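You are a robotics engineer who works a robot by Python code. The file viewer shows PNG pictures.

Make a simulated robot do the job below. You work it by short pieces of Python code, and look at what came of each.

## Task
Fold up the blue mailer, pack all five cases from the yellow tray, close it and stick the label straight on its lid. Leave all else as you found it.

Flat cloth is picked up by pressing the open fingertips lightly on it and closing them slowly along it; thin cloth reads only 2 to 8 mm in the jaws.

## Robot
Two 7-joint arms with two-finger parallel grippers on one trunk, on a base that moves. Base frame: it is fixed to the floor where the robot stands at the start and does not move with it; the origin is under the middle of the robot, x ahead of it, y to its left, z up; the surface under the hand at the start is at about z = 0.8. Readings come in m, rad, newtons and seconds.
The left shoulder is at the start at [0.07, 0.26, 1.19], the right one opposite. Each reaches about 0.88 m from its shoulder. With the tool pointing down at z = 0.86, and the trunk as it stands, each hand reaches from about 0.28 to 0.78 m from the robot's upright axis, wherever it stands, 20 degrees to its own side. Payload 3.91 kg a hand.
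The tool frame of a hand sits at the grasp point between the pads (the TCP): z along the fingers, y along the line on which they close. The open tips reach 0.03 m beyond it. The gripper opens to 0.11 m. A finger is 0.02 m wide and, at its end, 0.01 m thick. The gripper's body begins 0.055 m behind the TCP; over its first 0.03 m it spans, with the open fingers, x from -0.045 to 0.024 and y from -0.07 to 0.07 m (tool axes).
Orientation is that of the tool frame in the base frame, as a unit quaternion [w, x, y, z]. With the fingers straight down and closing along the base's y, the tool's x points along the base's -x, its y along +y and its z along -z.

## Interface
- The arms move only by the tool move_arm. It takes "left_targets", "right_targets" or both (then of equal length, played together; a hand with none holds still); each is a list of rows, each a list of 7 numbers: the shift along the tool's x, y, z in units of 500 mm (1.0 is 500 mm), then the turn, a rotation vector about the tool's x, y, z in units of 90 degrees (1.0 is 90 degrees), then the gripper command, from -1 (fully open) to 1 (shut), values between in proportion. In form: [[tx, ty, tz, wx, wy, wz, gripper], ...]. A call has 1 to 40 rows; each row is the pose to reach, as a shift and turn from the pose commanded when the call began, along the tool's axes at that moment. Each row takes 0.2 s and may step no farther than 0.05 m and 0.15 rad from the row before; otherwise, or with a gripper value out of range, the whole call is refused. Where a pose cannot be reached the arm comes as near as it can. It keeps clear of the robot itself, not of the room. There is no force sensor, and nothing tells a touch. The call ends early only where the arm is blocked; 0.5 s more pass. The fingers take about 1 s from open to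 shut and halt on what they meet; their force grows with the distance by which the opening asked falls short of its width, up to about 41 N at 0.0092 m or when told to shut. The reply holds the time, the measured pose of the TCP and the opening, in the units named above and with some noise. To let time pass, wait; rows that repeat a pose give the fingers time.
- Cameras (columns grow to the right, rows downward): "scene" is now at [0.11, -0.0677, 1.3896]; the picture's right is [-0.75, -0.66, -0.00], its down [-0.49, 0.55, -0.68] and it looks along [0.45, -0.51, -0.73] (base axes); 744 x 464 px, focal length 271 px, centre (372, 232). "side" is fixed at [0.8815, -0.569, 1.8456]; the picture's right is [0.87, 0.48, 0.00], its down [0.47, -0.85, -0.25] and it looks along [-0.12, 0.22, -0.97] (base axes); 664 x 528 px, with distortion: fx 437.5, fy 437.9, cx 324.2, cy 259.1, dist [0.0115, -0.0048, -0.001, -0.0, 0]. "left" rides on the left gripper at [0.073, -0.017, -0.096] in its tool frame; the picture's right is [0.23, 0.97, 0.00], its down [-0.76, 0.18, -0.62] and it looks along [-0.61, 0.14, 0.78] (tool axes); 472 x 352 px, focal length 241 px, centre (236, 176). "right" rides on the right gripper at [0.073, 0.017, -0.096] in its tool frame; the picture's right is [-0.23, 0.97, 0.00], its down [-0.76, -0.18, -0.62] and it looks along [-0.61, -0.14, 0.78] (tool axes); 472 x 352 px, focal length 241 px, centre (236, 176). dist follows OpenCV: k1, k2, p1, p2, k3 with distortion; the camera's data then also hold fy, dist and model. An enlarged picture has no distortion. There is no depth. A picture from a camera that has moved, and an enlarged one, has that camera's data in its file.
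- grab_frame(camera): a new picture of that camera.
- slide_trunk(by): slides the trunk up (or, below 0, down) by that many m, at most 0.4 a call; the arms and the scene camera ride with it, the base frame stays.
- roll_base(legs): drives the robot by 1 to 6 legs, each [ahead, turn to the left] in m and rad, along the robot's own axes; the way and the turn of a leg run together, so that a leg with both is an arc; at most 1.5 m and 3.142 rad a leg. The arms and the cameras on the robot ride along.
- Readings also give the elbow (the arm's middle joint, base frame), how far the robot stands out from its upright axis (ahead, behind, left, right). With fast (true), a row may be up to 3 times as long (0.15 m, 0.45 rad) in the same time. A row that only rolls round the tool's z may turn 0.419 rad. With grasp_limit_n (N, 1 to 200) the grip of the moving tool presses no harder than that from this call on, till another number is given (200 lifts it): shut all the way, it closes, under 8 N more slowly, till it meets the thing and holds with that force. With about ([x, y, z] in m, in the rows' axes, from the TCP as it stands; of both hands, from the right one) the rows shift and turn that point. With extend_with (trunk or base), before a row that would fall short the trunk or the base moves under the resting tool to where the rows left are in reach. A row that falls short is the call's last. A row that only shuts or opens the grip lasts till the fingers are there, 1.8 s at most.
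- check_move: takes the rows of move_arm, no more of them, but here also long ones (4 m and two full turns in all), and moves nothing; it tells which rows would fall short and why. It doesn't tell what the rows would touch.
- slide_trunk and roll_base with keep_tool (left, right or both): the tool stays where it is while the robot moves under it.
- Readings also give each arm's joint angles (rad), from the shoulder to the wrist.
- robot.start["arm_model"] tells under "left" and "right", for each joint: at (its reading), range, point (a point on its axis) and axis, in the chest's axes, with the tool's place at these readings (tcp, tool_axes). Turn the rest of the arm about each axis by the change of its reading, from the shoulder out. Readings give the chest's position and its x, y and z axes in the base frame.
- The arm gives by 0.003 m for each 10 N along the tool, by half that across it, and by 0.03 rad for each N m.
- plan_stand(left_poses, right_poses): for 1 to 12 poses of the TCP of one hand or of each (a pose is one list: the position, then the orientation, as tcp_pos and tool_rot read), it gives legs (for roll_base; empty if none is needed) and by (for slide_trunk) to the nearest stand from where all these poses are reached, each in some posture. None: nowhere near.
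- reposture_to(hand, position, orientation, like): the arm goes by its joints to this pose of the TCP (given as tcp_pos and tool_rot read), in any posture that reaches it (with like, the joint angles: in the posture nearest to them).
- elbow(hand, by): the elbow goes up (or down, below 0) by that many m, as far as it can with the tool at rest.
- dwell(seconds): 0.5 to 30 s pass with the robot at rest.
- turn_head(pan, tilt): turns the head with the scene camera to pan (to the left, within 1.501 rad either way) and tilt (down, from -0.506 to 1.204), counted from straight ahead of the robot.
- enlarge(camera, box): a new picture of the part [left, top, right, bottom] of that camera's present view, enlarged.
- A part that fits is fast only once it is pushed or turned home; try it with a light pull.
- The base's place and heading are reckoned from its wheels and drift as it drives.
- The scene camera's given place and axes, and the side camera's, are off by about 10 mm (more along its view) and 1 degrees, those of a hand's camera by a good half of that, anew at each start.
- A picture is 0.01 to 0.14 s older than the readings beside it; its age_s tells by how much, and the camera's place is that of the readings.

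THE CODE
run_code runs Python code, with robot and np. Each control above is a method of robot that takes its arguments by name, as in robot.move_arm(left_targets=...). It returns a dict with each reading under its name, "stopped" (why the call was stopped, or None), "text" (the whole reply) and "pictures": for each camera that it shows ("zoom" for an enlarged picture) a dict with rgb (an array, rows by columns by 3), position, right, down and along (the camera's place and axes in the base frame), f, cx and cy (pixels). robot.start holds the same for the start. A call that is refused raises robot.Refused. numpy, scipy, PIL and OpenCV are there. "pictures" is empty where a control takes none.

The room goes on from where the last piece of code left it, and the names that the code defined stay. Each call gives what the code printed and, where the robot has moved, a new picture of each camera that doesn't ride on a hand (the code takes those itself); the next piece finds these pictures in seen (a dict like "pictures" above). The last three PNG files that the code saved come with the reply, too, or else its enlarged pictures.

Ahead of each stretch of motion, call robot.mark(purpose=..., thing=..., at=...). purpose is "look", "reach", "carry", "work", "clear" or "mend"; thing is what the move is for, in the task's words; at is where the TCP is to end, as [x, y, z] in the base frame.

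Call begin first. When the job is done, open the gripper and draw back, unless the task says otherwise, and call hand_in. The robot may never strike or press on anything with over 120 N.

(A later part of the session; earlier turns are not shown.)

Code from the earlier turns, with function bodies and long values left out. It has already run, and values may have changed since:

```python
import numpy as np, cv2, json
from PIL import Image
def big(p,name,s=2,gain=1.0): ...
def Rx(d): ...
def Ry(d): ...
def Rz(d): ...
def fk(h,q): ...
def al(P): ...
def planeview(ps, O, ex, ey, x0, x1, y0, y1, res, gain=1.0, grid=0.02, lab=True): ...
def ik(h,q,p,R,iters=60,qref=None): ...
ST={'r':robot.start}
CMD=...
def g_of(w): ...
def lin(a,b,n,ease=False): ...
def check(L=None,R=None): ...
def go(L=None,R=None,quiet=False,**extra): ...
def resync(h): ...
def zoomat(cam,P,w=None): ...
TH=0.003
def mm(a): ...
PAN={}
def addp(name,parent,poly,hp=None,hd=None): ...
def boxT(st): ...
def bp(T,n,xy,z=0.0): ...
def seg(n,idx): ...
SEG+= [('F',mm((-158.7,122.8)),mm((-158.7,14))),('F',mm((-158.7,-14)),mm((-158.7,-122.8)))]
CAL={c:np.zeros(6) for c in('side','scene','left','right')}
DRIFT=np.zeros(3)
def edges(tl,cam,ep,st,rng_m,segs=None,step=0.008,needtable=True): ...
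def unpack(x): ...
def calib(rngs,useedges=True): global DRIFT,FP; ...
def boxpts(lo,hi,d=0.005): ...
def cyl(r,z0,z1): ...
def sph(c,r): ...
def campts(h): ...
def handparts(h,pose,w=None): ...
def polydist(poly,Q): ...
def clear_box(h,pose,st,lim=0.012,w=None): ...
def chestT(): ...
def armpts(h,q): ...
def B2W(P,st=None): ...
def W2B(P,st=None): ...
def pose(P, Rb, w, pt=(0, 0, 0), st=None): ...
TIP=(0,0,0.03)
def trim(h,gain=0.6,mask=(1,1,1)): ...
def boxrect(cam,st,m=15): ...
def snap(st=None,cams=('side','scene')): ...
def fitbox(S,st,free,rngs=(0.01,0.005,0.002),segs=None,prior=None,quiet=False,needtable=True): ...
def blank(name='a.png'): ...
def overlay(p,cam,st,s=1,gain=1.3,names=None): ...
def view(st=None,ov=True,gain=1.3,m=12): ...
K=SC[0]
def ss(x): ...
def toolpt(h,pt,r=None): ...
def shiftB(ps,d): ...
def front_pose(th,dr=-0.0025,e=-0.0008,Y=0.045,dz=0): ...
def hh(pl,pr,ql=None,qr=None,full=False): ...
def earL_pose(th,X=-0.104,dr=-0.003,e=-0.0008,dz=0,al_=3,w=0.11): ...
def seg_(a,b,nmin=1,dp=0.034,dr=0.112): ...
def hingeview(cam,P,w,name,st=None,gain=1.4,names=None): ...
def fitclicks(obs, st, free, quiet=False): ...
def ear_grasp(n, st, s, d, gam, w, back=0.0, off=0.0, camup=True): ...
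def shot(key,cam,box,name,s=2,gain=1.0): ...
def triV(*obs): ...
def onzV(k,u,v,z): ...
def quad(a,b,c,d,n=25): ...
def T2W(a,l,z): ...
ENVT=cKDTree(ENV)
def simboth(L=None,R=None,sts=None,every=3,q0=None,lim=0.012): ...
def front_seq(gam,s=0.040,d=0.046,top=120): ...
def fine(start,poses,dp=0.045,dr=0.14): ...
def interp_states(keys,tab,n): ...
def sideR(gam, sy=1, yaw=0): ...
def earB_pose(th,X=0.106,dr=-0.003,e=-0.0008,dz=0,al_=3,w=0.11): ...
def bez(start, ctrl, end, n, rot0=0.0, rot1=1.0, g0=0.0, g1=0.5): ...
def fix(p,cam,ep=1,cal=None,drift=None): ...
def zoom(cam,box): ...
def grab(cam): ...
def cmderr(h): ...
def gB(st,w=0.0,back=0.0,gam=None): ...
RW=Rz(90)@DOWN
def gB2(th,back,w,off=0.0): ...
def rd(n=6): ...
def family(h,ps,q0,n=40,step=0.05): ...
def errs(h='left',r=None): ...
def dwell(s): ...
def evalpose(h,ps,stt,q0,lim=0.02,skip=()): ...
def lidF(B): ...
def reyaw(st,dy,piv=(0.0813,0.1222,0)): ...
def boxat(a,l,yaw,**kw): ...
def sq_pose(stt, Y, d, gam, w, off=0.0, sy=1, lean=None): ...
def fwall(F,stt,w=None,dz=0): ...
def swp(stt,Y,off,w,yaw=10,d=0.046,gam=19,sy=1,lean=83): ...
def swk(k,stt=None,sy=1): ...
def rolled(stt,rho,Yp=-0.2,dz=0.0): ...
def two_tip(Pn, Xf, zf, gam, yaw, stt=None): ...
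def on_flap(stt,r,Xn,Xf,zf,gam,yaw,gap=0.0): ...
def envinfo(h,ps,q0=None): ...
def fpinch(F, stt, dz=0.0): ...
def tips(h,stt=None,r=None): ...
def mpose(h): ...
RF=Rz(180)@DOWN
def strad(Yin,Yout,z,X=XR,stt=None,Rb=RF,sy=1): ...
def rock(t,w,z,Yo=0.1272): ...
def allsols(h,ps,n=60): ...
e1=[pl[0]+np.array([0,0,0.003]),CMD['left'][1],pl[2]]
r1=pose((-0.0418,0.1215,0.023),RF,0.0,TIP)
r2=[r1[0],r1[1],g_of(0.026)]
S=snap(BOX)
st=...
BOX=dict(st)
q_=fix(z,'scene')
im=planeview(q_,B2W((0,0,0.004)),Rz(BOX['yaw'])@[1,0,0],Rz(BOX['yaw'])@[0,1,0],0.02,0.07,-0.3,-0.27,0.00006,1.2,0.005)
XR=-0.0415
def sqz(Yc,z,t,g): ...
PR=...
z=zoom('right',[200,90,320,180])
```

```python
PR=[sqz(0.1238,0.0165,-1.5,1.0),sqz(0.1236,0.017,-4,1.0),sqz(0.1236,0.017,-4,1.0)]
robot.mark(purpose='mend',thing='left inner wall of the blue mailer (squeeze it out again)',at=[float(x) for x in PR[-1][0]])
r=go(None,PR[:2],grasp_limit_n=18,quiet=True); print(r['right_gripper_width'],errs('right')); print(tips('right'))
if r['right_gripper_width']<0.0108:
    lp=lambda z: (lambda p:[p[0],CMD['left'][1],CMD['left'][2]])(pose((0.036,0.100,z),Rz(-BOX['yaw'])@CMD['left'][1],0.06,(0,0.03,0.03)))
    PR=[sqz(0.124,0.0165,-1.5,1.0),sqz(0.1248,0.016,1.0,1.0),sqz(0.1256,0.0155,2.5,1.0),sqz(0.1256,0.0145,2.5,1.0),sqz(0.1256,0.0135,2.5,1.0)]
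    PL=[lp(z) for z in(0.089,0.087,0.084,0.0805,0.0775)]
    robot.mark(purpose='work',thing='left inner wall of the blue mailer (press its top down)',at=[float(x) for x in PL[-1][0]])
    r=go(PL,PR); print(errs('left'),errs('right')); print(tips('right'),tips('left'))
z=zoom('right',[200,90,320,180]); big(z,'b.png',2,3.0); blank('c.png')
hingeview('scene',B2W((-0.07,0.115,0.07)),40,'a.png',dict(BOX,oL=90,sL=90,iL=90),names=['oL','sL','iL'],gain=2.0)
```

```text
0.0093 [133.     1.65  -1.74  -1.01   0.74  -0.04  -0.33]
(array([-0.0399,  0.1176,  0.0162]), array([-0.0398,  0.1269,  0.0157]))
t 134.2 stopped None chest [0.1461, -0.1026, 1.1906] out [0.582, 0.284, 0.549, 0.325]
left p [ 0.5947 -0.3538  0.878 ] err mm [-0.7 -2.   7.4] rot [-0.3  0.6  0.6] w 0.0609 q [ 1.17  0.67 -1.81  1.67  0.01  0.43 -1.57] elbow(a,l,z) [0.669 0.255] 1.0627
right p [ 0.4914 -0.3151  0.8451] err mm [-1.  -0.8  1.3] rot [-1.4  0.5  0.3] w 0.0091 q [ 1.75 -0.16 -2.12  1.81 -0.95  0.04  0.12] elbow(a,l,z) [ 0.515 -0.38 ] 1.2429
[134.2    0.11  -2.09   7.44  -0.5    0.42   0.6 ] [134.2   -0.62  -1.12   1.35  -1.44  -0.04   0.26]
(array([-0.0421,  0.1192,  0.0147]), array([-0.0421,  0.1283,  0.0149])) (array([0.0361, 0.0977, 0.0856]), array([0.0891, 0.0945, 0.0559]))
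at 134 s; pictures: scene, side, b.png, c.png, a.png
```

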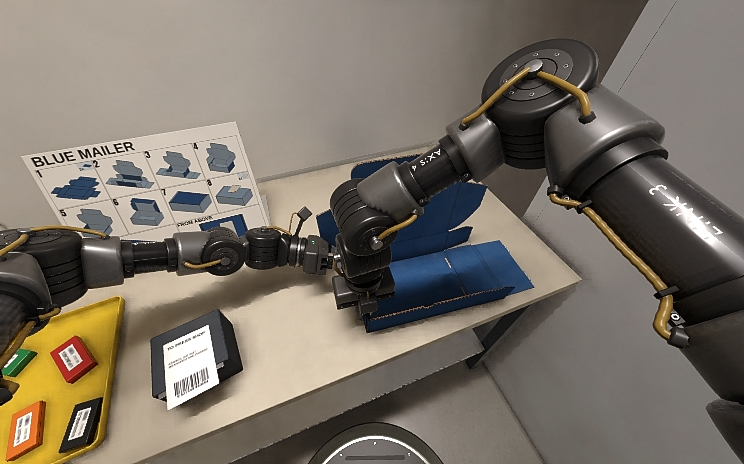

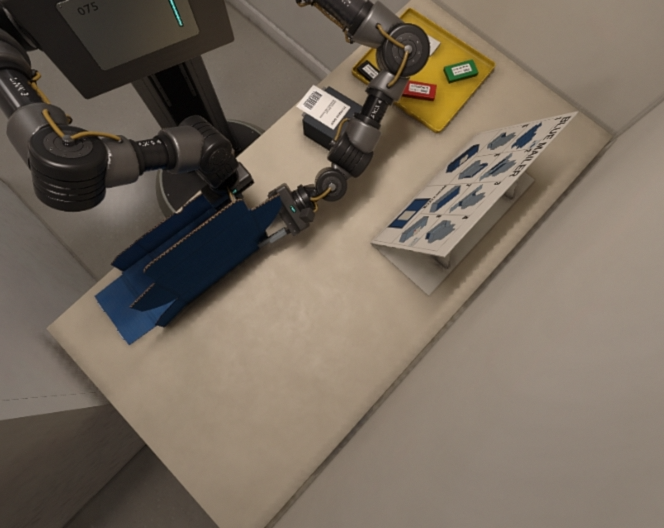

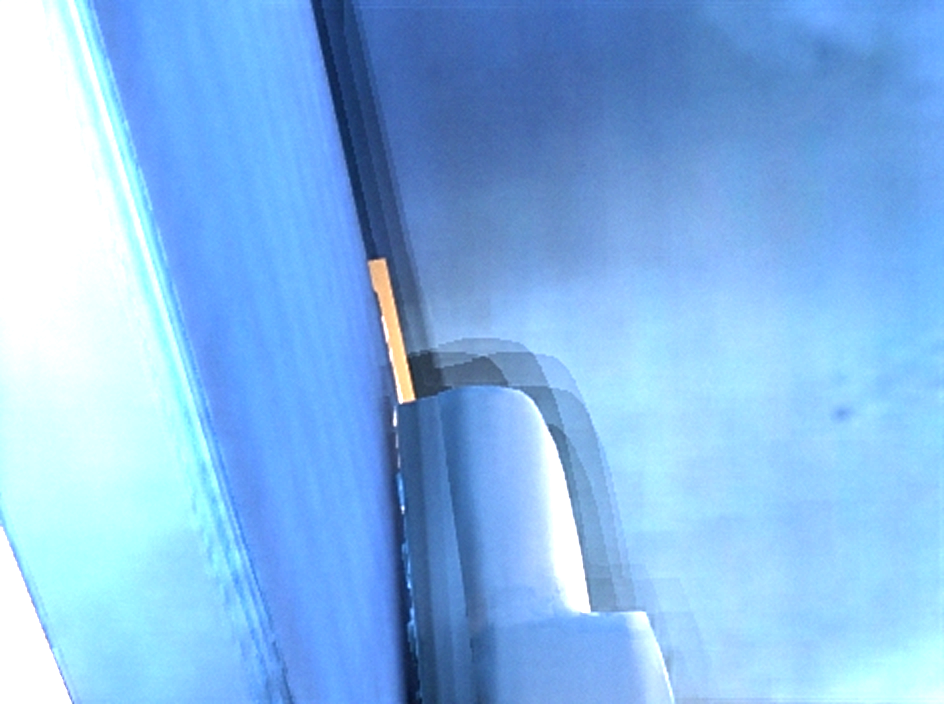

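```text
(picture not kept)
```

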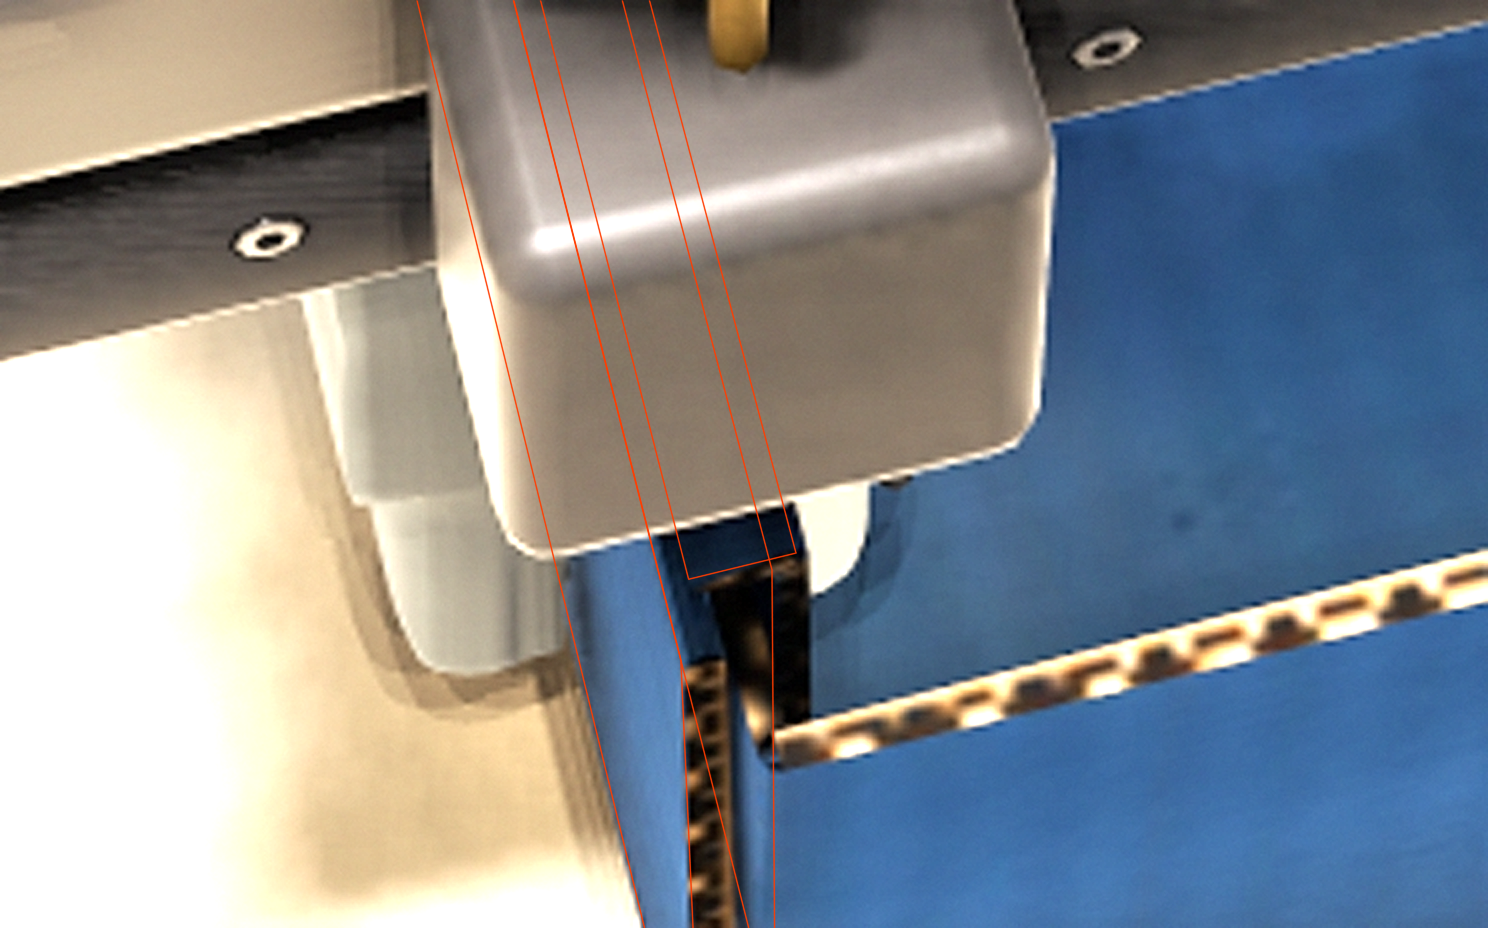

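```python
r1=sqz(0.1242,0.016,0.5,1.0); r2=[r1[0],r1[1],g_of(0.026)]
robot.mark(purpose='work',thing='left wall of the blue mailer (check that its tabs hold)',at=[float(x) for x in r1[0]])
r=go([lp(0.089),lp(0.089)],[r1,r2]); print(errs('left'),errs('right')); print(tips('right'),tips('left'))
z=zoom('right',[200,90,320,180]); big(z,'b.png',2,3.0); blank('c.png')
hingeview('scene',B2W((-0.07,0.115,0.07)),40,'a.png',dict(BOX,oL=90,sL=90,iL=90),names=['oL','sL','iL'],gain=2.0)
```

```text
t 135.0 stopped None chest [0.1475, -0.1029, 1.1904] out [0.582, 0.284, 0.551, 0.326]
left p [ 0.5935 -0.3526  0.8841] err mm [-1.9 -0.8  2. ] rot [0.2 0.2 0.7] w 0.0601 q [ 1.18  0.68 -1.81  1.69 -0.01  0.41 -1.56] elbow(a,l,z) [0.673 0.257] 1.0666
right p [ 0.4928 -0.3163  0.8458] err mm [ 0.5 -1.7 -0.5] rot [ 0.2 -0.2  0.4] w 0.0261 q [ 1.75 -0.16 -2.12  1.81 -0.96  0.04  0.12] elbow(a,l,z) [ 0.514 -0.379] 1.2416
[135.    -1.45  -1.41   2.04   0.08   0.27   0.74] [135.     1.12  -1.37  -0.48   0.22  -0.1    0.37]
(array([-0.0402,  0.1099,  0.0154]), array([-0.0404,  0.136 ,  0.0157])) (array([0.0349, 0.0982, 0.0912]), array([0.0873, 0.0955, 0.0619]))
at 135 s; pictures: scene, side, b.png, c.png, a.png
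```

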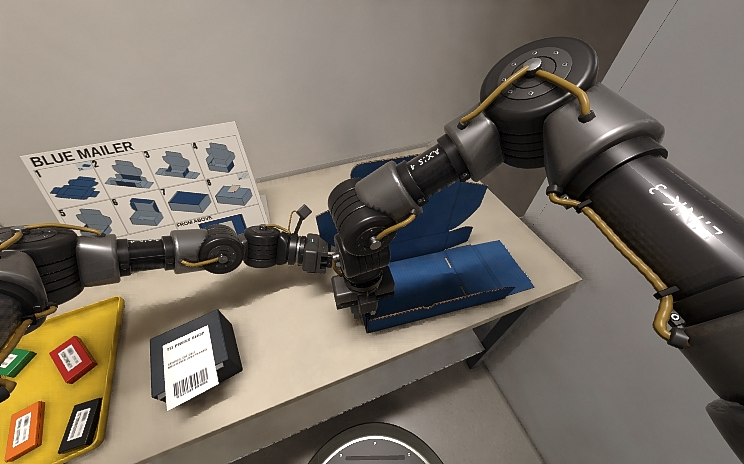

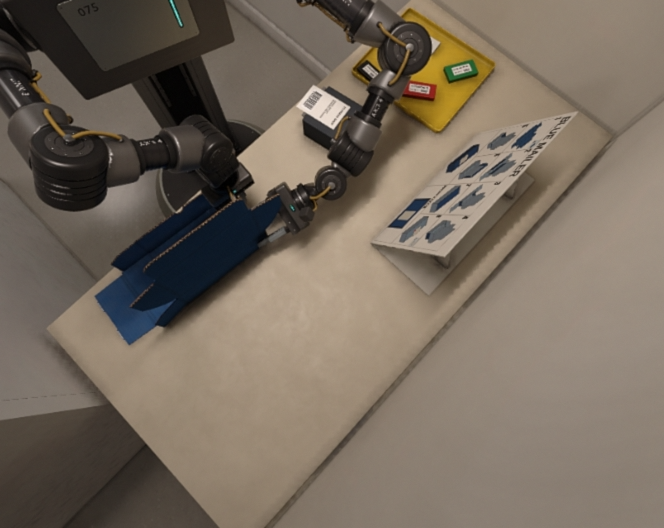

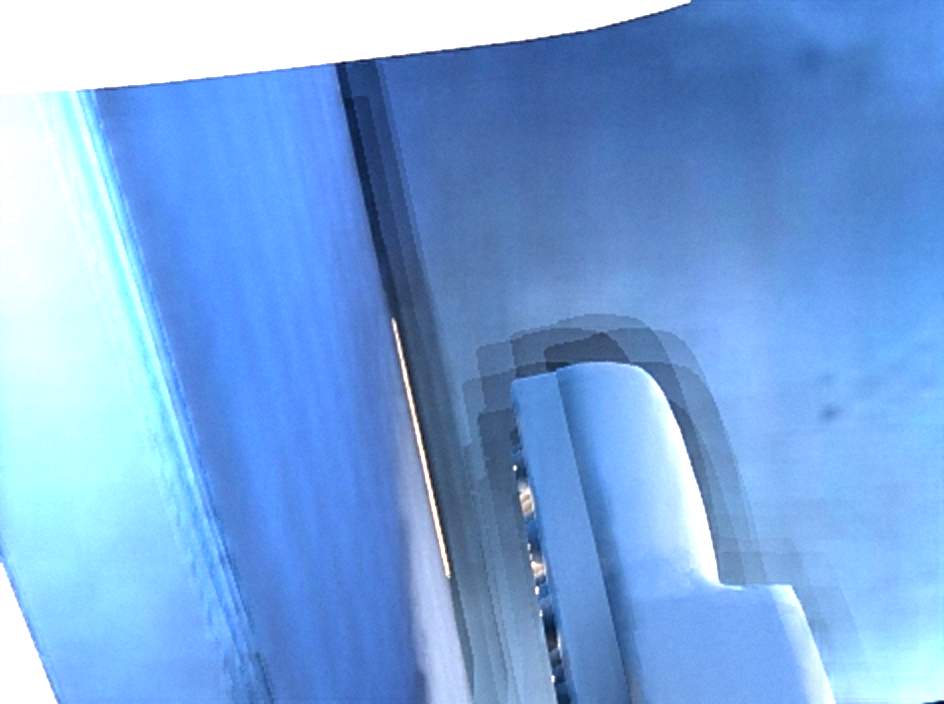

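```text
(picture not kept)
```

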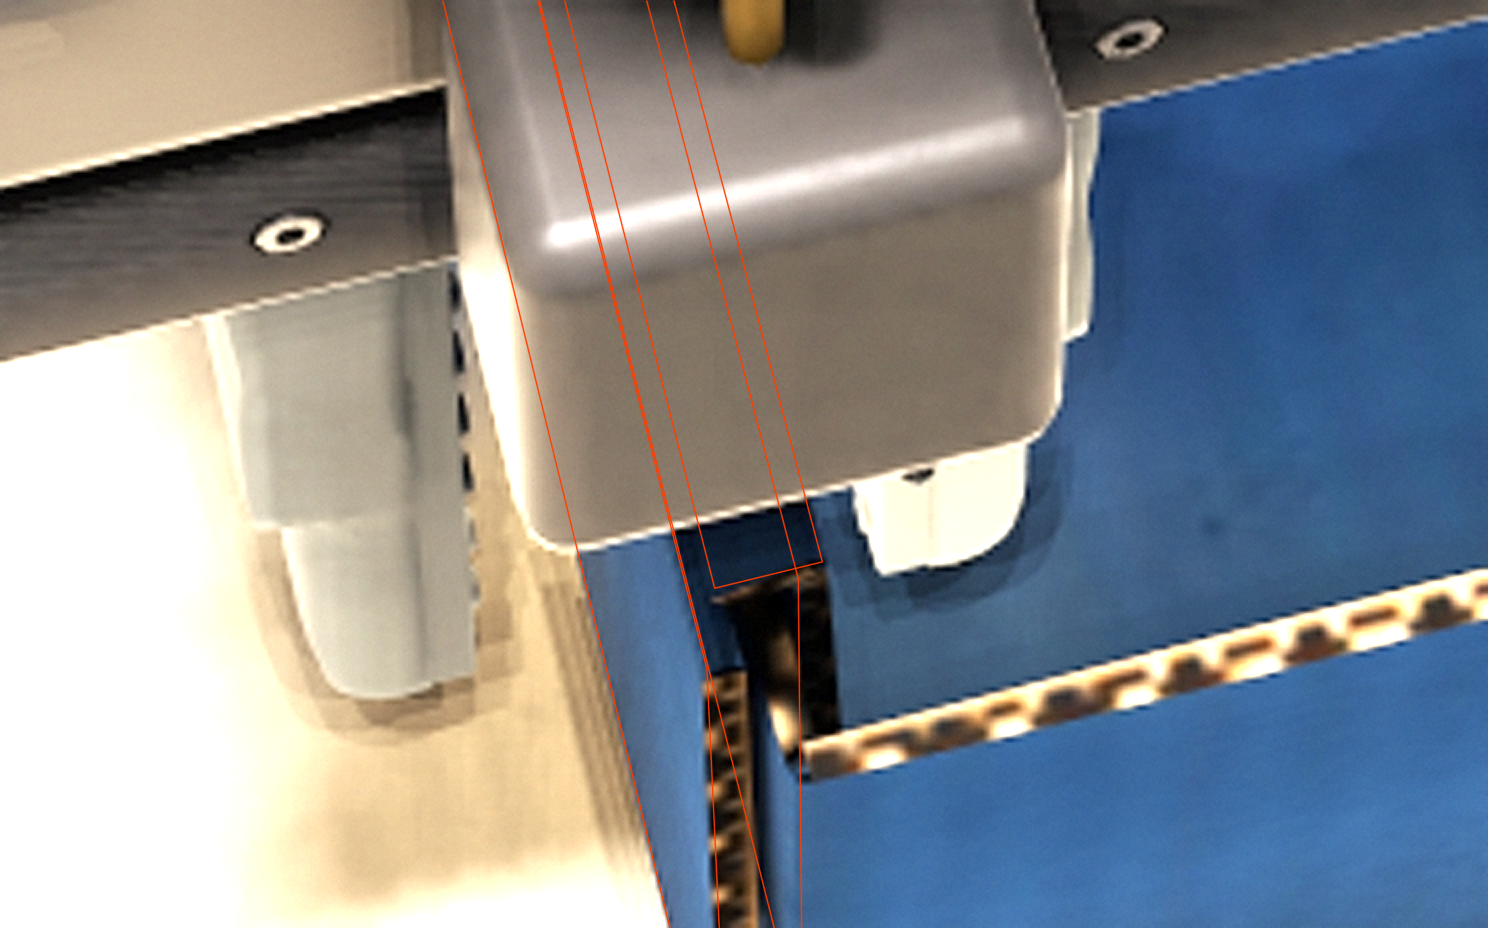

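```python
e1=CMD['left']
e2=[e1[0]-e1[1][:,2]*0.018+np.array([0,0,0.001]),e1[1],e1[2]]
e3=[e1[0]-e1[1][:,2]*0.048+np.array([0,0,0.002]),e1[1],e1[2]]
e4=[e1[0]-e1[1][:,2]*0.075+np.array([0,0,0.004]),e1[1],e1[2]]
PL=[e2,e3,e4]
simboth(PL,None,[dict(BOX,B=85)]*3,every=1,lim=0.012)
robot.mark(purpose='clear',thing='back wall of the blue mailer',at=[float(x) for x in e4[0]])
r=go(PL,quiet=True)
S=snap(BOX)
st=fitbox(S,BOX,['x','y','yaw','F','oR','B','lid','eFR','eBR'],rngs=(0.012,0.005,0.002),segs=[s for s in SEG if s[0] in('iR','oR','F','eFR','eBR','tuck','wL','wR')],needtable=False)
BOX=dict(st,oL=90,sL=90,iL=90,eFL=90,eBL=90); print(tips('right'))
z=zoom('right',[150,0,390,180]); big(z,'b.png',2,2.2); blank('c.png')
hingeview('scene',B2W((-0.07,0.115,0.07)),40,'a.png',BOX,names=['oL','sL','iL'],gain=2.0)
```

```text
0  hh 0.020  l q[ 1.2  0.7 -1.8  1.7 -0.   0.5 -1.6] ENV 0.059 {'f+:eBL': 7.9, 'f+:oL': 7.0, 'f+:sL': 4.7, 'f+:iL': 6.2, 'f-:B': -0.2, 'f-:lid': 8.6, 'f-:eBL': 2.1, 'f-:wL': 10.7, 'f-:oL': 6.3, 'f-:iL': 9.8}
1  hh 0.024  l q[ 1.2  0.8 -1.8  1.7 -0.   0.5 -1.6] {}
2  hh 0.045  l q[ 1.2  0.8 -1.8  1.7 -0.   0.5 -1.6] {}
n {'F': 43, 'tuck': 32, 'wL': 30, 'eBR': 22, 'eFR': 22, 'wR': 20, 'iR': 52} med mm 0.22 {'x': 0.4852, 'y': -0.4447, 'yaw': -21.1818, 'F': 84.7805, 'oR': 0.3952, 'B': 89.5864, 'lid': 0.4559, 'eFR': -0.7351, 'eBR': -9.3048}
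(array([-0.039 ,  0.1099,  0.0153]), array([-0.0391,  0.136 ,  0.0156]))
at 136 s; pictures: scene, side, b.png, c.png, a.png
```

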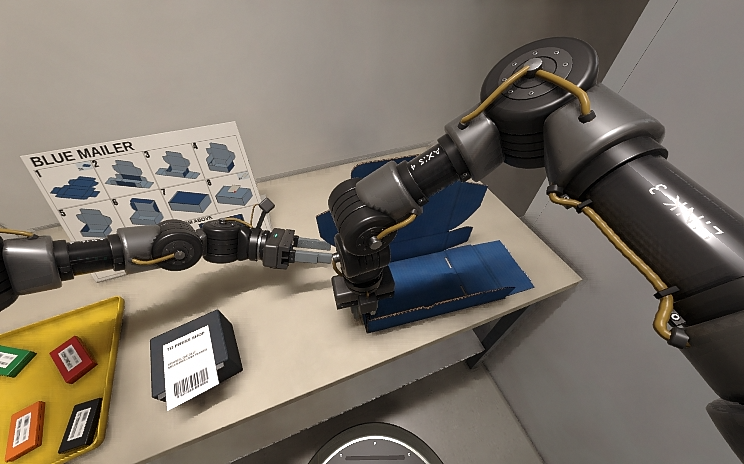

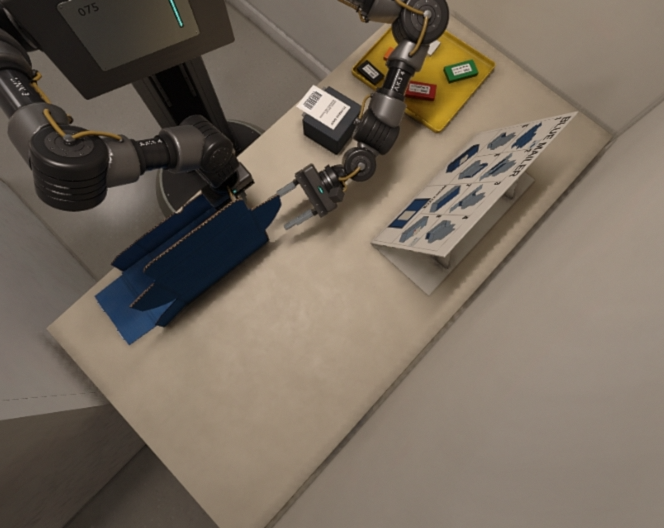

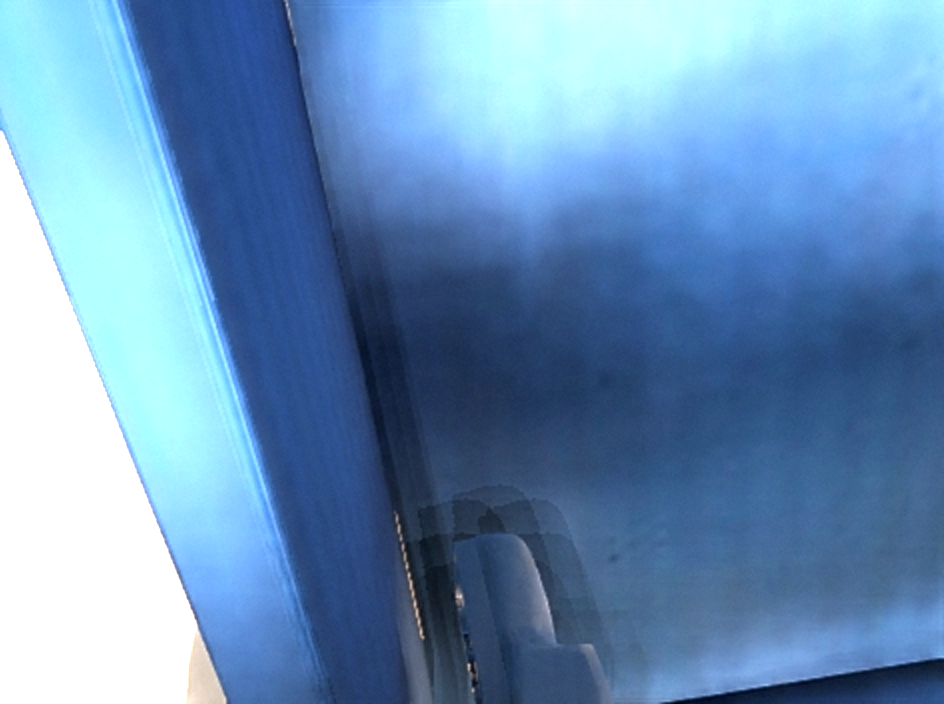

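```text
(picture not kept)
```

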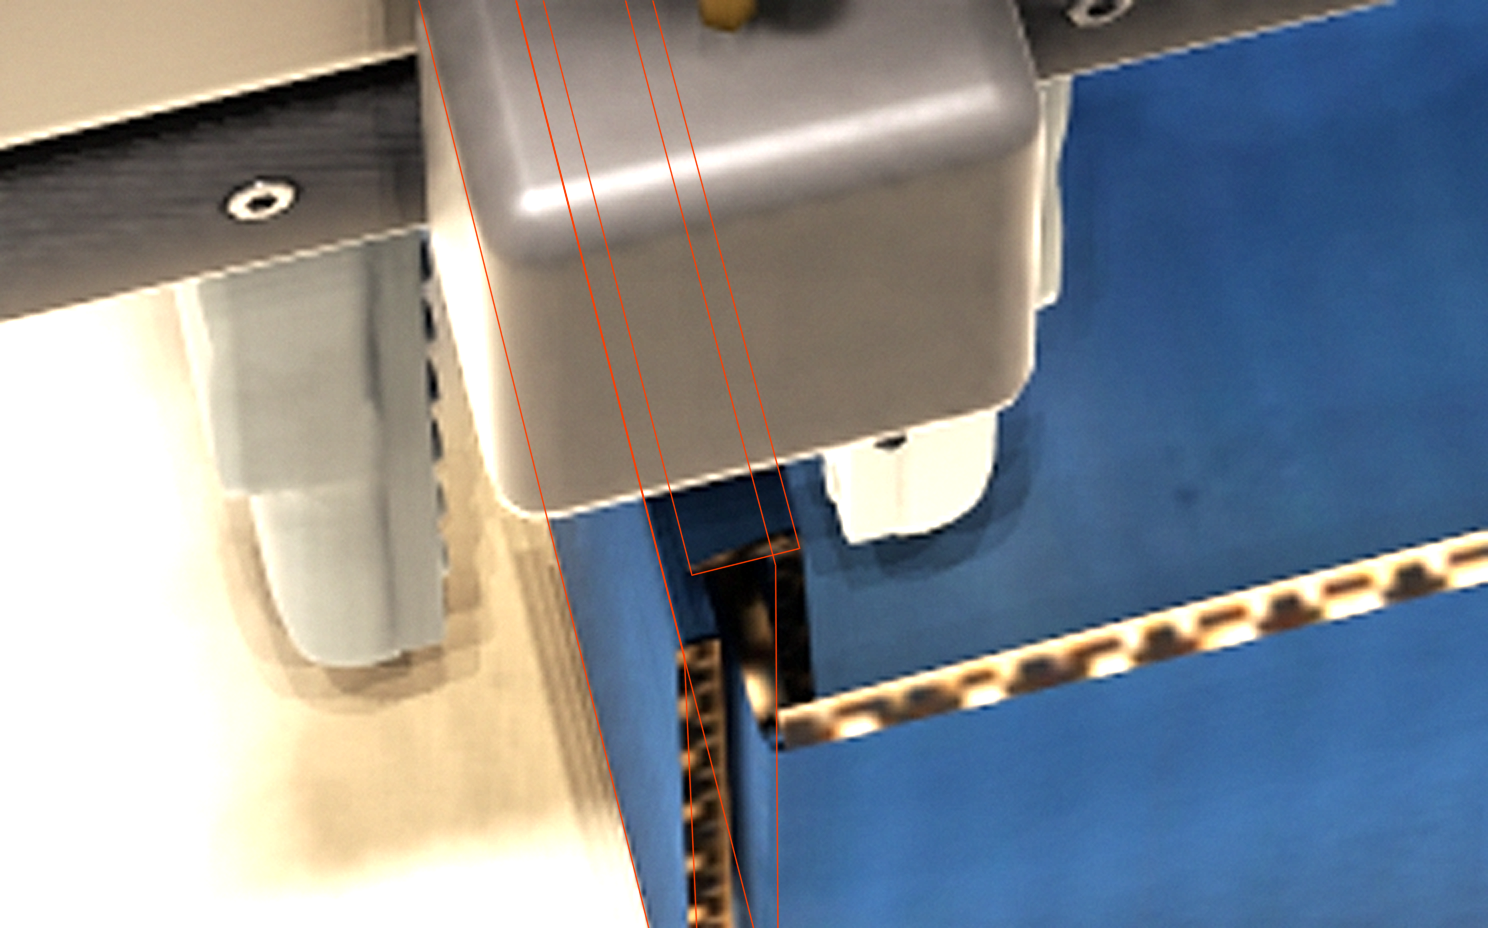

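```python
BOX=dict(BOX,F=84.8,B=89.6)
YL=0.068; LEAN=8
def lpinch(F,stt,dz=0.0,w=0.0):
    Rb=Ry(F-90); P=np.array([-0.0813*K,YL,TH/2])+Rb@np.array([0,0,0.036-TH/2+dz])
    return pose(P,Rb@Rx(-LEAN)@RW,w,TIP,stt)
def swF(stt,Y,off,w,yaw,gam,d=0.044):
    # right hand at the front-right ear: pad tip of the inner (far) finger
    Rb=sideR(gam,-1,-yaw); s_=np.sign(Rb[0,1])
    return pose((-0.0813*K+off,-Y,TH/2+d),Rb,w,(0,s_*w/2,0.03),stt)
TG2=boxat(0.595,-0.105,-21,F=89.5)
def elb(h,ps,q0=None):
    c,Rc=chestT(); q,e=ik(h,np.array(ST['r'][h+'_joint angles']) if q0 is None else q0,Rc.T@(ps[0]-c),Rc.T@ps[1],300); P=fk(h,q)[2]@Rc.T+c
    return np.round(q,1),round(e,4),np.round(al(P[3]),3),round(P[3][2],2),np.round(al(P[4]),3)
qs=np.array([1.4,0.5,-2.0,1.6,-0.3,0.6,-2.0])
for gam in(20,35,50,65):
    print(gam,elb('right',swF(TG2,0.215,-0.025,0.045,0,gam),qs),elb('right',swF(TG2,0.093,0.007,0.009,5,gam),qs))
print('back',elb('right',swp(TG2,0.222,-0.04,0.045,yaw=6,sy=-1,lean=88),qs))
for X,t in((-0.044,55),(-0.044,45),(0.0,55)): print('flap',X,t,elb('right',pose((X,-0.295,0.06),Rx(t)@RF,0,TIP,TG2),np.array([1.4,0.8,-2.0,2,-0.3,0.3,-0.6])))
print('flap side',elb('right',pose((0.04,-0.3,0.055),sideR(15,-1,10),0,TIP,TG2),qs))
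s_,tf=rolled(TG2,-12,Yp=0.127); print(envinfo('left',tf(lpinch(89.5,TG2))),elb('left',lpinch(89.5,TG2)))
T=boxT(s_); print(min(ENVT.query(bp(T,n,PAN[n]['poly']))[0].min() for n in PAN))
```

```text
20 (array([ 1.3,  1. , -2.1,  2. , -0.1,  0.5, -2.4]), np.float64(0.0), array([ 0.25 , -0.686]), np.float64(1.11), array([ 0.387, -0.559])) (array([ 1.2,  0.7, -2. ,  2. , -0.1,  0.2, -2.2]), np.float64(0.0), array([ 0.335, -0.633]), np.float64(1.07), array([ 0.44 , -0.455]))
35 (array([ 1.5,  0.9, -2.2,  2.2, -0.3,  0.3, -2.3]), np.float64(0.0001), array([ 0.271, -0.685]), np.float64(1.15), array([ 0.401, -0.535])) (array([ 1.4,  0.6, -2. ,  2.1, -0.2, -0. , -2.1]), np.float64(0.0001), array([ 0.373, -0.622]), np.float64(1.11), array([ 0.46 , -0.428]))
50 (array([ 1.6,  0.8, -2.2,  2.3, -0.5,  0. , -2.1]), np.float64(0.0), array([ 0.313, -0.67 ]), np.float64(1.19), array([ 0.42 , -0.493])) (array([ 1.5,  0.5, -2. ,  2.2, -0.5, -0.2, -1.8]), np.float64(0.0), array([ 0.423, -0.586]), np.float64(1.17), array([ 0.481, -0.38 ]))
65 (array([ 1.7,  0.6, -2.2,  2.3, -0.7, -0.2, -1.9]), np.float64(0.0001), array([ 0.376, -0.628]), np.float64(1.23), array([ 0.439, -0.433])) (array([ 1.7,  0.2, -2.1,  2.2, -0.7, -0.2, -1.5]), np.float64(0.0), array([ 0.47, -0.52]), np.float64(1.22), array([ 0.497, -0.313]))
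back (array([ 1.3,  0.3, -2. ,  0.7, -0.2,  1.4, -2.2]), np.float64(0.0001), array([ 0.449, -0.522]), np.float64(1.07), array([ 0.655, -0.547]))
flap -0.044 55 (array([ 1.5,  0.9, -2.1,  1.8, -0.4,  0.6, -0.8]), np.float64(0.0), array([ 0.278, -0.684]), np.float64(1.17), array([ 0.462, -0.601]))
flap -0.044 45 (array([ 1.6,  0.9, -2.1,  1.9, -0.6,  0.5, -0.7]), np.float64(0.0), array([ 0.291, -0.68 ]), np.float64(1.19), array([ 0.471, -0.577]))
flap 0.0 55 (array([ 1.5,  0.8, -2.1,  1.7, -0.4,  0.7, -0.8]), np.float64(0.0001), array([ 0.311, -0.67 ]), np.float64(1.17), array([ 0.502, -0.601]))
flap side (array([ 1.3,  0.6, -2.1,  1.1, -0.2,  1.3, -2.4]), np.float64(0.0), array([ 0.37 , -0.622]), np.float64(1.1), array([ 0.56 , -0.626]))
[(0.046, 'body', [0.535, 0.076], 0.874), (0.07, 'f+', [0.535, 0.076], 0.874), (0.07, 'f-', [0.535, 0.076], 0.874)] (array([ 1.9,  0.2, -2.5,  2.5, -0.6, -0.4, -1. ]), np.float64(0.0127), array([0.682, 0.08 ]), np.float64(1.3), array([ 0.559, -0.016]))
0.03181709193921345
at 136 s; pictures: none, as the robot has not moved
```

```python
print(CAL,DRIFT)
YL=0.08; LEAN=14
r0=CMD['right']
rup=[r0[0]+[0,0,0.075],r0[1],r0[2]]
rpark=pose((-0.06,-0.12,0.115),Rx(8)@RF,0.0,TIP)
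PR=lin(r0,rup,3)+bez(rup,[rup[0]+[0,0,0.035]],rpark,9,0.2,1,0.2,0.7)
l0=CMD['left']
ltop=lpinch(84.8,BOX,0.058,0.034); llow=lpinch(84.8,BOX,0,0.034)
PL=[l0,l0]+bez(l0,[l0[0]+[0,0,0.06],ltop[0]+[0,0,0.06]],ltop,15,0,0.9,0.1,0.6)+lin(ltop,llow,3,True)
print(len(PL),len(fine(CMD['left'],PL,0.05,0.149)),len(PR),len(fine(CMD['right'],PR,0.05,0.149)))
simboth(PL,PR,[BOX]*len(PL),every=2,lim=0.018)
check(PL,PR)
```

```text
{'side': array([ 0.0035, -0.0014, -0.0046, -0.0009, -0.0026, -0.0017]), 'scene': array([-0.0072,  0.0081,  0.0139,  0.0099,  0.0057,  0.0115]), 'left': array([-0.0044,  0.0039, -0.0099,  0.0004,  0.0026, -0.0049]), 'right': array([-0.0063, -0.0115,  0.0004, -0.0092,  0.0044,  0.0022])} [ 0.0014  0.0001 -0.0021]
20 20 12 12
0  hh 0.055  l q[ 1.2  0.8 -1.8  1.7 -0.   0.5 -1.6] {} r q[ 1.8 -0.2 -2.1  1.8 -1.   0.1  0.2] {'f+:eFL': 9.8, 'f+:oL': 12.8, 'f+:sL': 8.0, 'f+:iL': 6.2, 'f-:eFL': 12.9, 'f-:oL': 9.8, 'f-:sL': 11.3, 'f-:iL': 16.4}
2  hh 0.071  l q[ 1.3  0.9 -1.8  1.8 -0.1  0.5 -1.6] {} r q[ 1.9 -0.1 -2.   1.9 -1.   0.2  0.2] {'f+:eFL': 16.0, 'f+:oL': 17.0, 'f+:sL': 12.3, 'f+:iL': 12.7, 'f-:oL': 15.2, 'f-:sL': 15.3}
4  hh 0.074  l q[ 1.4  0.8 -1.8  1.9 -0.3  0.3 -1.6] {'f-:wL': 4.1} r q[ 2.  -0.  -2.   2.  -1.   0.2  0.2] {}
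6  hh 0.089  l q[ 1.6  0.8 -1.9  2.  -0.4  0.1 -1.5] {'f-:wL': -1.4, 'body:wL': 16.3} r q[ 2.   0.2 -2.   2.1 -1.   0.2  0.1] {}
8  hh 0.131  l q[ 1.7  0.6 -1.9  2.2 -0.6 -0.  -1.3] {'body:wL': 6.3} r q[ 2.   0.4 -2.1  2.1 -1.   0.1 -0.1] {}
10  hh 0.153  l q[ 1.8  0.4 -1.9  2.2 -0.7 -0.2 -1.1] {} r q[ 2.   0.6 -2.2  2.1 -1.   0.2 -0.3] WALL -0.686 {}
12  hh 0.131  l q[ 1.9  0.2 -1.9  2.2 -0.9 -0.2 -0.9] {} r q[ 2.   0.6 -2.2  2.1 -1.   0.2 -0.3] WALL -0.699 {}
14  hh 0.098  l q[ 1.9 -0.  -1.9  2.2 -1.  -0.2 -0.7] {} r q[ 2.   0.6 -2.2  2.1 -1.   0.2 -0.3] WALL -0.699 {}
16  hh 0.087  l q[ 1.9 -0.1 -2.   2.2 -1.  -0.2 -0.7] {} r q[ 2.   0.6 -2.2  2.1 -1.   0.2 -0.3] WALL -0.699 {}
18  hh 0.086  l q[ 1.8 -0.1 -2.   2.1 -1.  -0.3 -0.8] {'f+:F': 15.5, 'f-:F': 15.5} r q[ 2.   0.6 -2.2  2.1 -1.   0.2 -0.3] WALL -0.699 {}
19  hh 0.090  l q[ 1.7 -0.1 -2.   2.1 -0.9 -0.3 -0.8] {'f+:F': 15.5, 'f-:F': 15.5, 'f-:sL': 17.1, 'f-:iL': 15.9} r q[ 2.   0.6 -2.2  2.1 -1.   0.2 -0.3] WALL -0.699 {}
every row is in reach
at 136 s; pictures: scene, side
```

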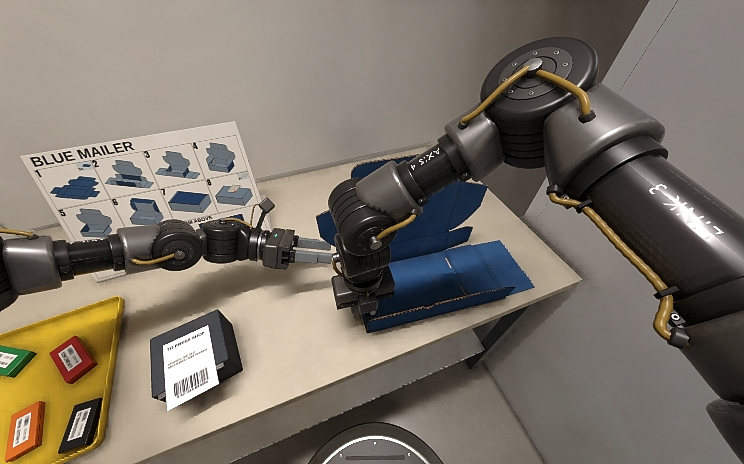

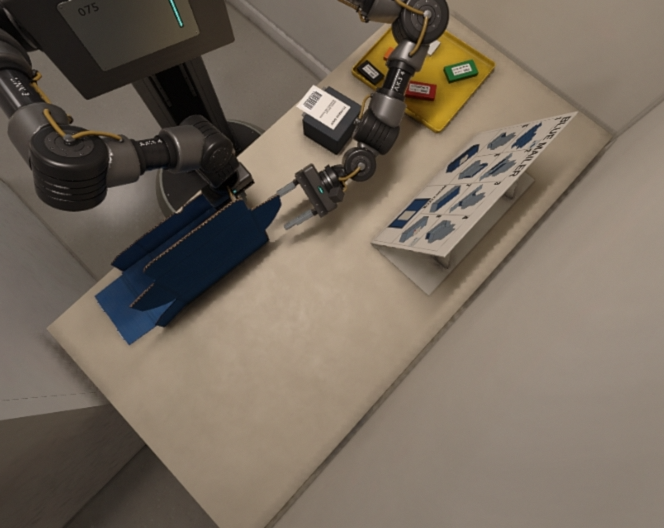

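```python
rpark=pose((-0.05,-0.10,0.115),Rx(4)@RF,0.0,TIP)
PR=lin(r0,rup,3)+bez(rup,[rup[0]+[0,0,0.035]],rpark,9,0.2,1,0.2,0.7)
dB=lambda v: Rz(BOX['yaw'])@np.array(v,float)
PL=[l0]+bez(l0,[l0[0]+dB((-0.09,0.012,0.012)),ltop[0]+dB((0,0.07,0.06))],ltop,14,0.1,0.95,0.0,0.4)+lin(ltop,llow,3,True)
print(len(PL),len(fine(CMD['left'],PL,0.05,0.149)),len(PR),len(fine(CMD['right'],PR,0.05,0.149)))
simboth(PL,PR,[BOX]*len(PL),every=1,lim=0.015)
```

```text
18 18 12 12
0  hh 0.055  l q[ 1.2  0.8 -1.8  1.7 -0.   0.5 -1.6] {} r q[ 1.8 -0.2 -2.1  1.8 -1.   0.1  0.2] {'f+:eFL': 9.8, 'f+:oL': 12.8, 'f+:sL': 8.0, 'f+:iL': 6.2, 'f-:eFL': 12.9, 'f-:oL': 9.8, 'f-:sL': 11.3}
1  hh 0.061  l q[ 1.2  0.9 -1.8  1.8 -0.   0.5 -1.6] {} r q[ 1.9 -0.1 -2.   1.9 -1.   0.1  0.2] {'f+:eFL': 9.8, 'f+:oL': 12.8, 'f+:sL': 7.8, 'f+:iL': 6.2, 'f-:eFL': 13.1, 'f-:oL': 10.1, 'f-:sL': 11.5}
2  hh 0.057  l q[ 1.3  0.9 -1.8  1.8 -0.1  0.5 -1.6] {} r q[ 1.9 -0.1 -2.   1.9 -1.   0.2  0.2] {'f+:sL': 12.3, 'f+:iL': 12.7}
3  hh 0.052  l q[ 1.3  0.9 -1.8  1.9 -0.1  0.4 -1.6] {} r q[ 1.9 -0.1 -2.   1.9 -1.   0.2  0.2] {}
4  hh 0.058  l q[ 1.4  0.9 -1.9  2.  -0.2  0.2 -1.6] {} r q[ 2.  -0.  -2.   2.  -1.   0.2  0.2] {}
5  hh 0.078  l q[ 1.4  0.9 -1.9  2.1 -0.3  0.1 -1.6] {} r q[ 2.   0.  -2.   2.  -1.   0.2  0.1] {}
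6  hh 0.102  l q[ 1.5  0.8 -1.9  2.2 -0.4 -0.  -1.5] {} r q[ 2.   0.1 -2.   2.1 -1.   0.2  0.1] {}
7  hh 0.117  l q[ 1.6  0.7 -1.9  2.3 -0.5 -0.1 -1.4] {} r q[ 2.   0.2 -2.1  2.1 -1.   0.2  0. ] {}
8  hh 0.124  l q[ 1.7  0.6 -1.9  2.3 -0.6 -0.2 -1.2] {} r q[ 2.   0.3 -2.1  2.1 -1.   0.2 -0.1] {}
9  hh 0.127  l q[ 1.7  0.5 -1.9  2.4 -0.7 -0.3 -1.1] {} r q[ 2.   0.4 -2.1  2.1 -1.   0.1 -0.1] {}
10  hh 0.124  l q[ 1.8  0.3 -1.9  2.4 -0.8 -0.3 -0.9] {} r q[ 2.   0.4 -2.1  2.1 -1.   0.2 -0.2] WALL -0.657 {}
11  hh 0.115  l q[ 1.9  0.2 -1.9  2.3 -0.9 -0.3 -0.8] {} r q[ 2.   0.5 -2.2  2.1 -1.   0.2 -0.3] WALL -0.669 {}
12  hh 0.091  l q[ 1.9  0.1 -1.9  2.3 -0.9 -0.3 -0.7] {} r q[ 2.   0.5 -2.2  2.1 -1.   0.2 -0.3] WALL -0.669 {}
13  hh 0.071  l q[ 1.9 -0.  -2.   2.2 -1.  -0.2 -0.7] {} r q[ 2.   0.5 -2.2  2.1 -1.   0.2 -0.3] WALL -0.669 {}
14  hh 0.060  l q[ 1.9 -0.1 -2.   2.2 -1.  -0.2 -0.7] {} r q[ 2.   0.5 -2.2  2.1 -1.   0.2 -0.3] WALL -0.669 {}
15  hh 0.059  l q[ 1.8 -0.1 -2.   2.2 -1.  -0.3 -0.7] {} r q[ 2.   0.5 -2.2  2.1 -1.   0.2 -0.3] WALL -0.669 {}
16  hh 0.059  l q[ 1.8 -0.1 -2.   2.1 -1.  -0.3 -0.8] {} r q[ 2.   0.5 -2.2  2.1 -1.   0.2 -0.3] WALL -0.669 {}
17  hh 0.063  l q[ 1.8 -0.1 -2.1  2.1 -0.9 -0.3 -0.8] {} r q[ 2.   0.5 -2.2  2.1 -1.   0.2 -0.3] WALL -0.669 {}
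at 136 s; pictures: none, as the robot has not moved
```

```python
robot.mark(purpose='reach',thing='front wall of the blue mailer',at=[float(x) for x in llow[0]])
r=go(PL+[lpinch(84.8,BOX,0,0.0)],PR,quiet=True,grasp_limit_n=200); print(r['left_gripper_width'],errs('left'))
assert not r['stopped']
PL=[lpinch(87.3,BOX),lpinch(89.7,BOX)]
robot.mark(purpose='work',thing='front wall of the blue mailer (stand it upright)',at=[float(x) for x in PL[-1][0]])
r=go(PL); print(errs('left'),tips('left'))
S=snap(BOX)
st=fitbox(S,dict(BOX,F=89),['x','y','yaw','F','oR','B','lid','eFR','eBR'],rngs=(0.008,0.004,0.002),segs=[s for s in SEG if s[0] in('iR','oR','F','eFR','eBR','tuck','wL','wR')],needtable=False)
view(st)
```

```text
0.0023 [140.8   -0.14  -1.83   2.67  -0.09  -0.04   0.45]
t 141.8 stopped None chest [0.1465, -0.1028, 1.1852] out [0.553, 0.284, 0.324, 0.494]
left p [ 0.4401 -0.3369  0.8704] err mm [-0.4 -3.1  5. ] rot [-0.9 -2.3  0.6] w 0.0028 q [ 1.77 -0.05 -2.05  2.1  -0.9  -0.26 -0.83] elbow(a,l,z) [ 0.657 -0.016] 1.2502
right p [ 0.4019 -0.5234  0.9437] err mm [ 0.2 -1.5 -1.5] rot [0.1 0.1 0.1] w 0.0 q [ 2.01  0.49 -2.17  2.12 -0.99  0.17 -0.26] elbow(a,l,z) [ 0.388 -0.589] 1.3185
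[141.8    0.79  -3.01   5.01  -0.04  -2.43   0.56] (array([-0.0809,  0.077 ,  0.041 ]), array([-0.0781,  0.077 ,  0.0411]))
n {'F': 27, 'tuck': 4, 'eBR': 2, 'wR': 2, 'iR': 41, 'eFR': 11} med mm 0.35 {'x': 0.4876, 'y': -0.4458, 'yaw': -20.9188, 'F': 87.0391, 'oR': 1.2779, 'B': 97.0315, 'lid': -9.5004, 'eFR': -0.4236, 'eBR': -12.3274}
at 142 s; pictures: scene, side, a.png, b.png
```

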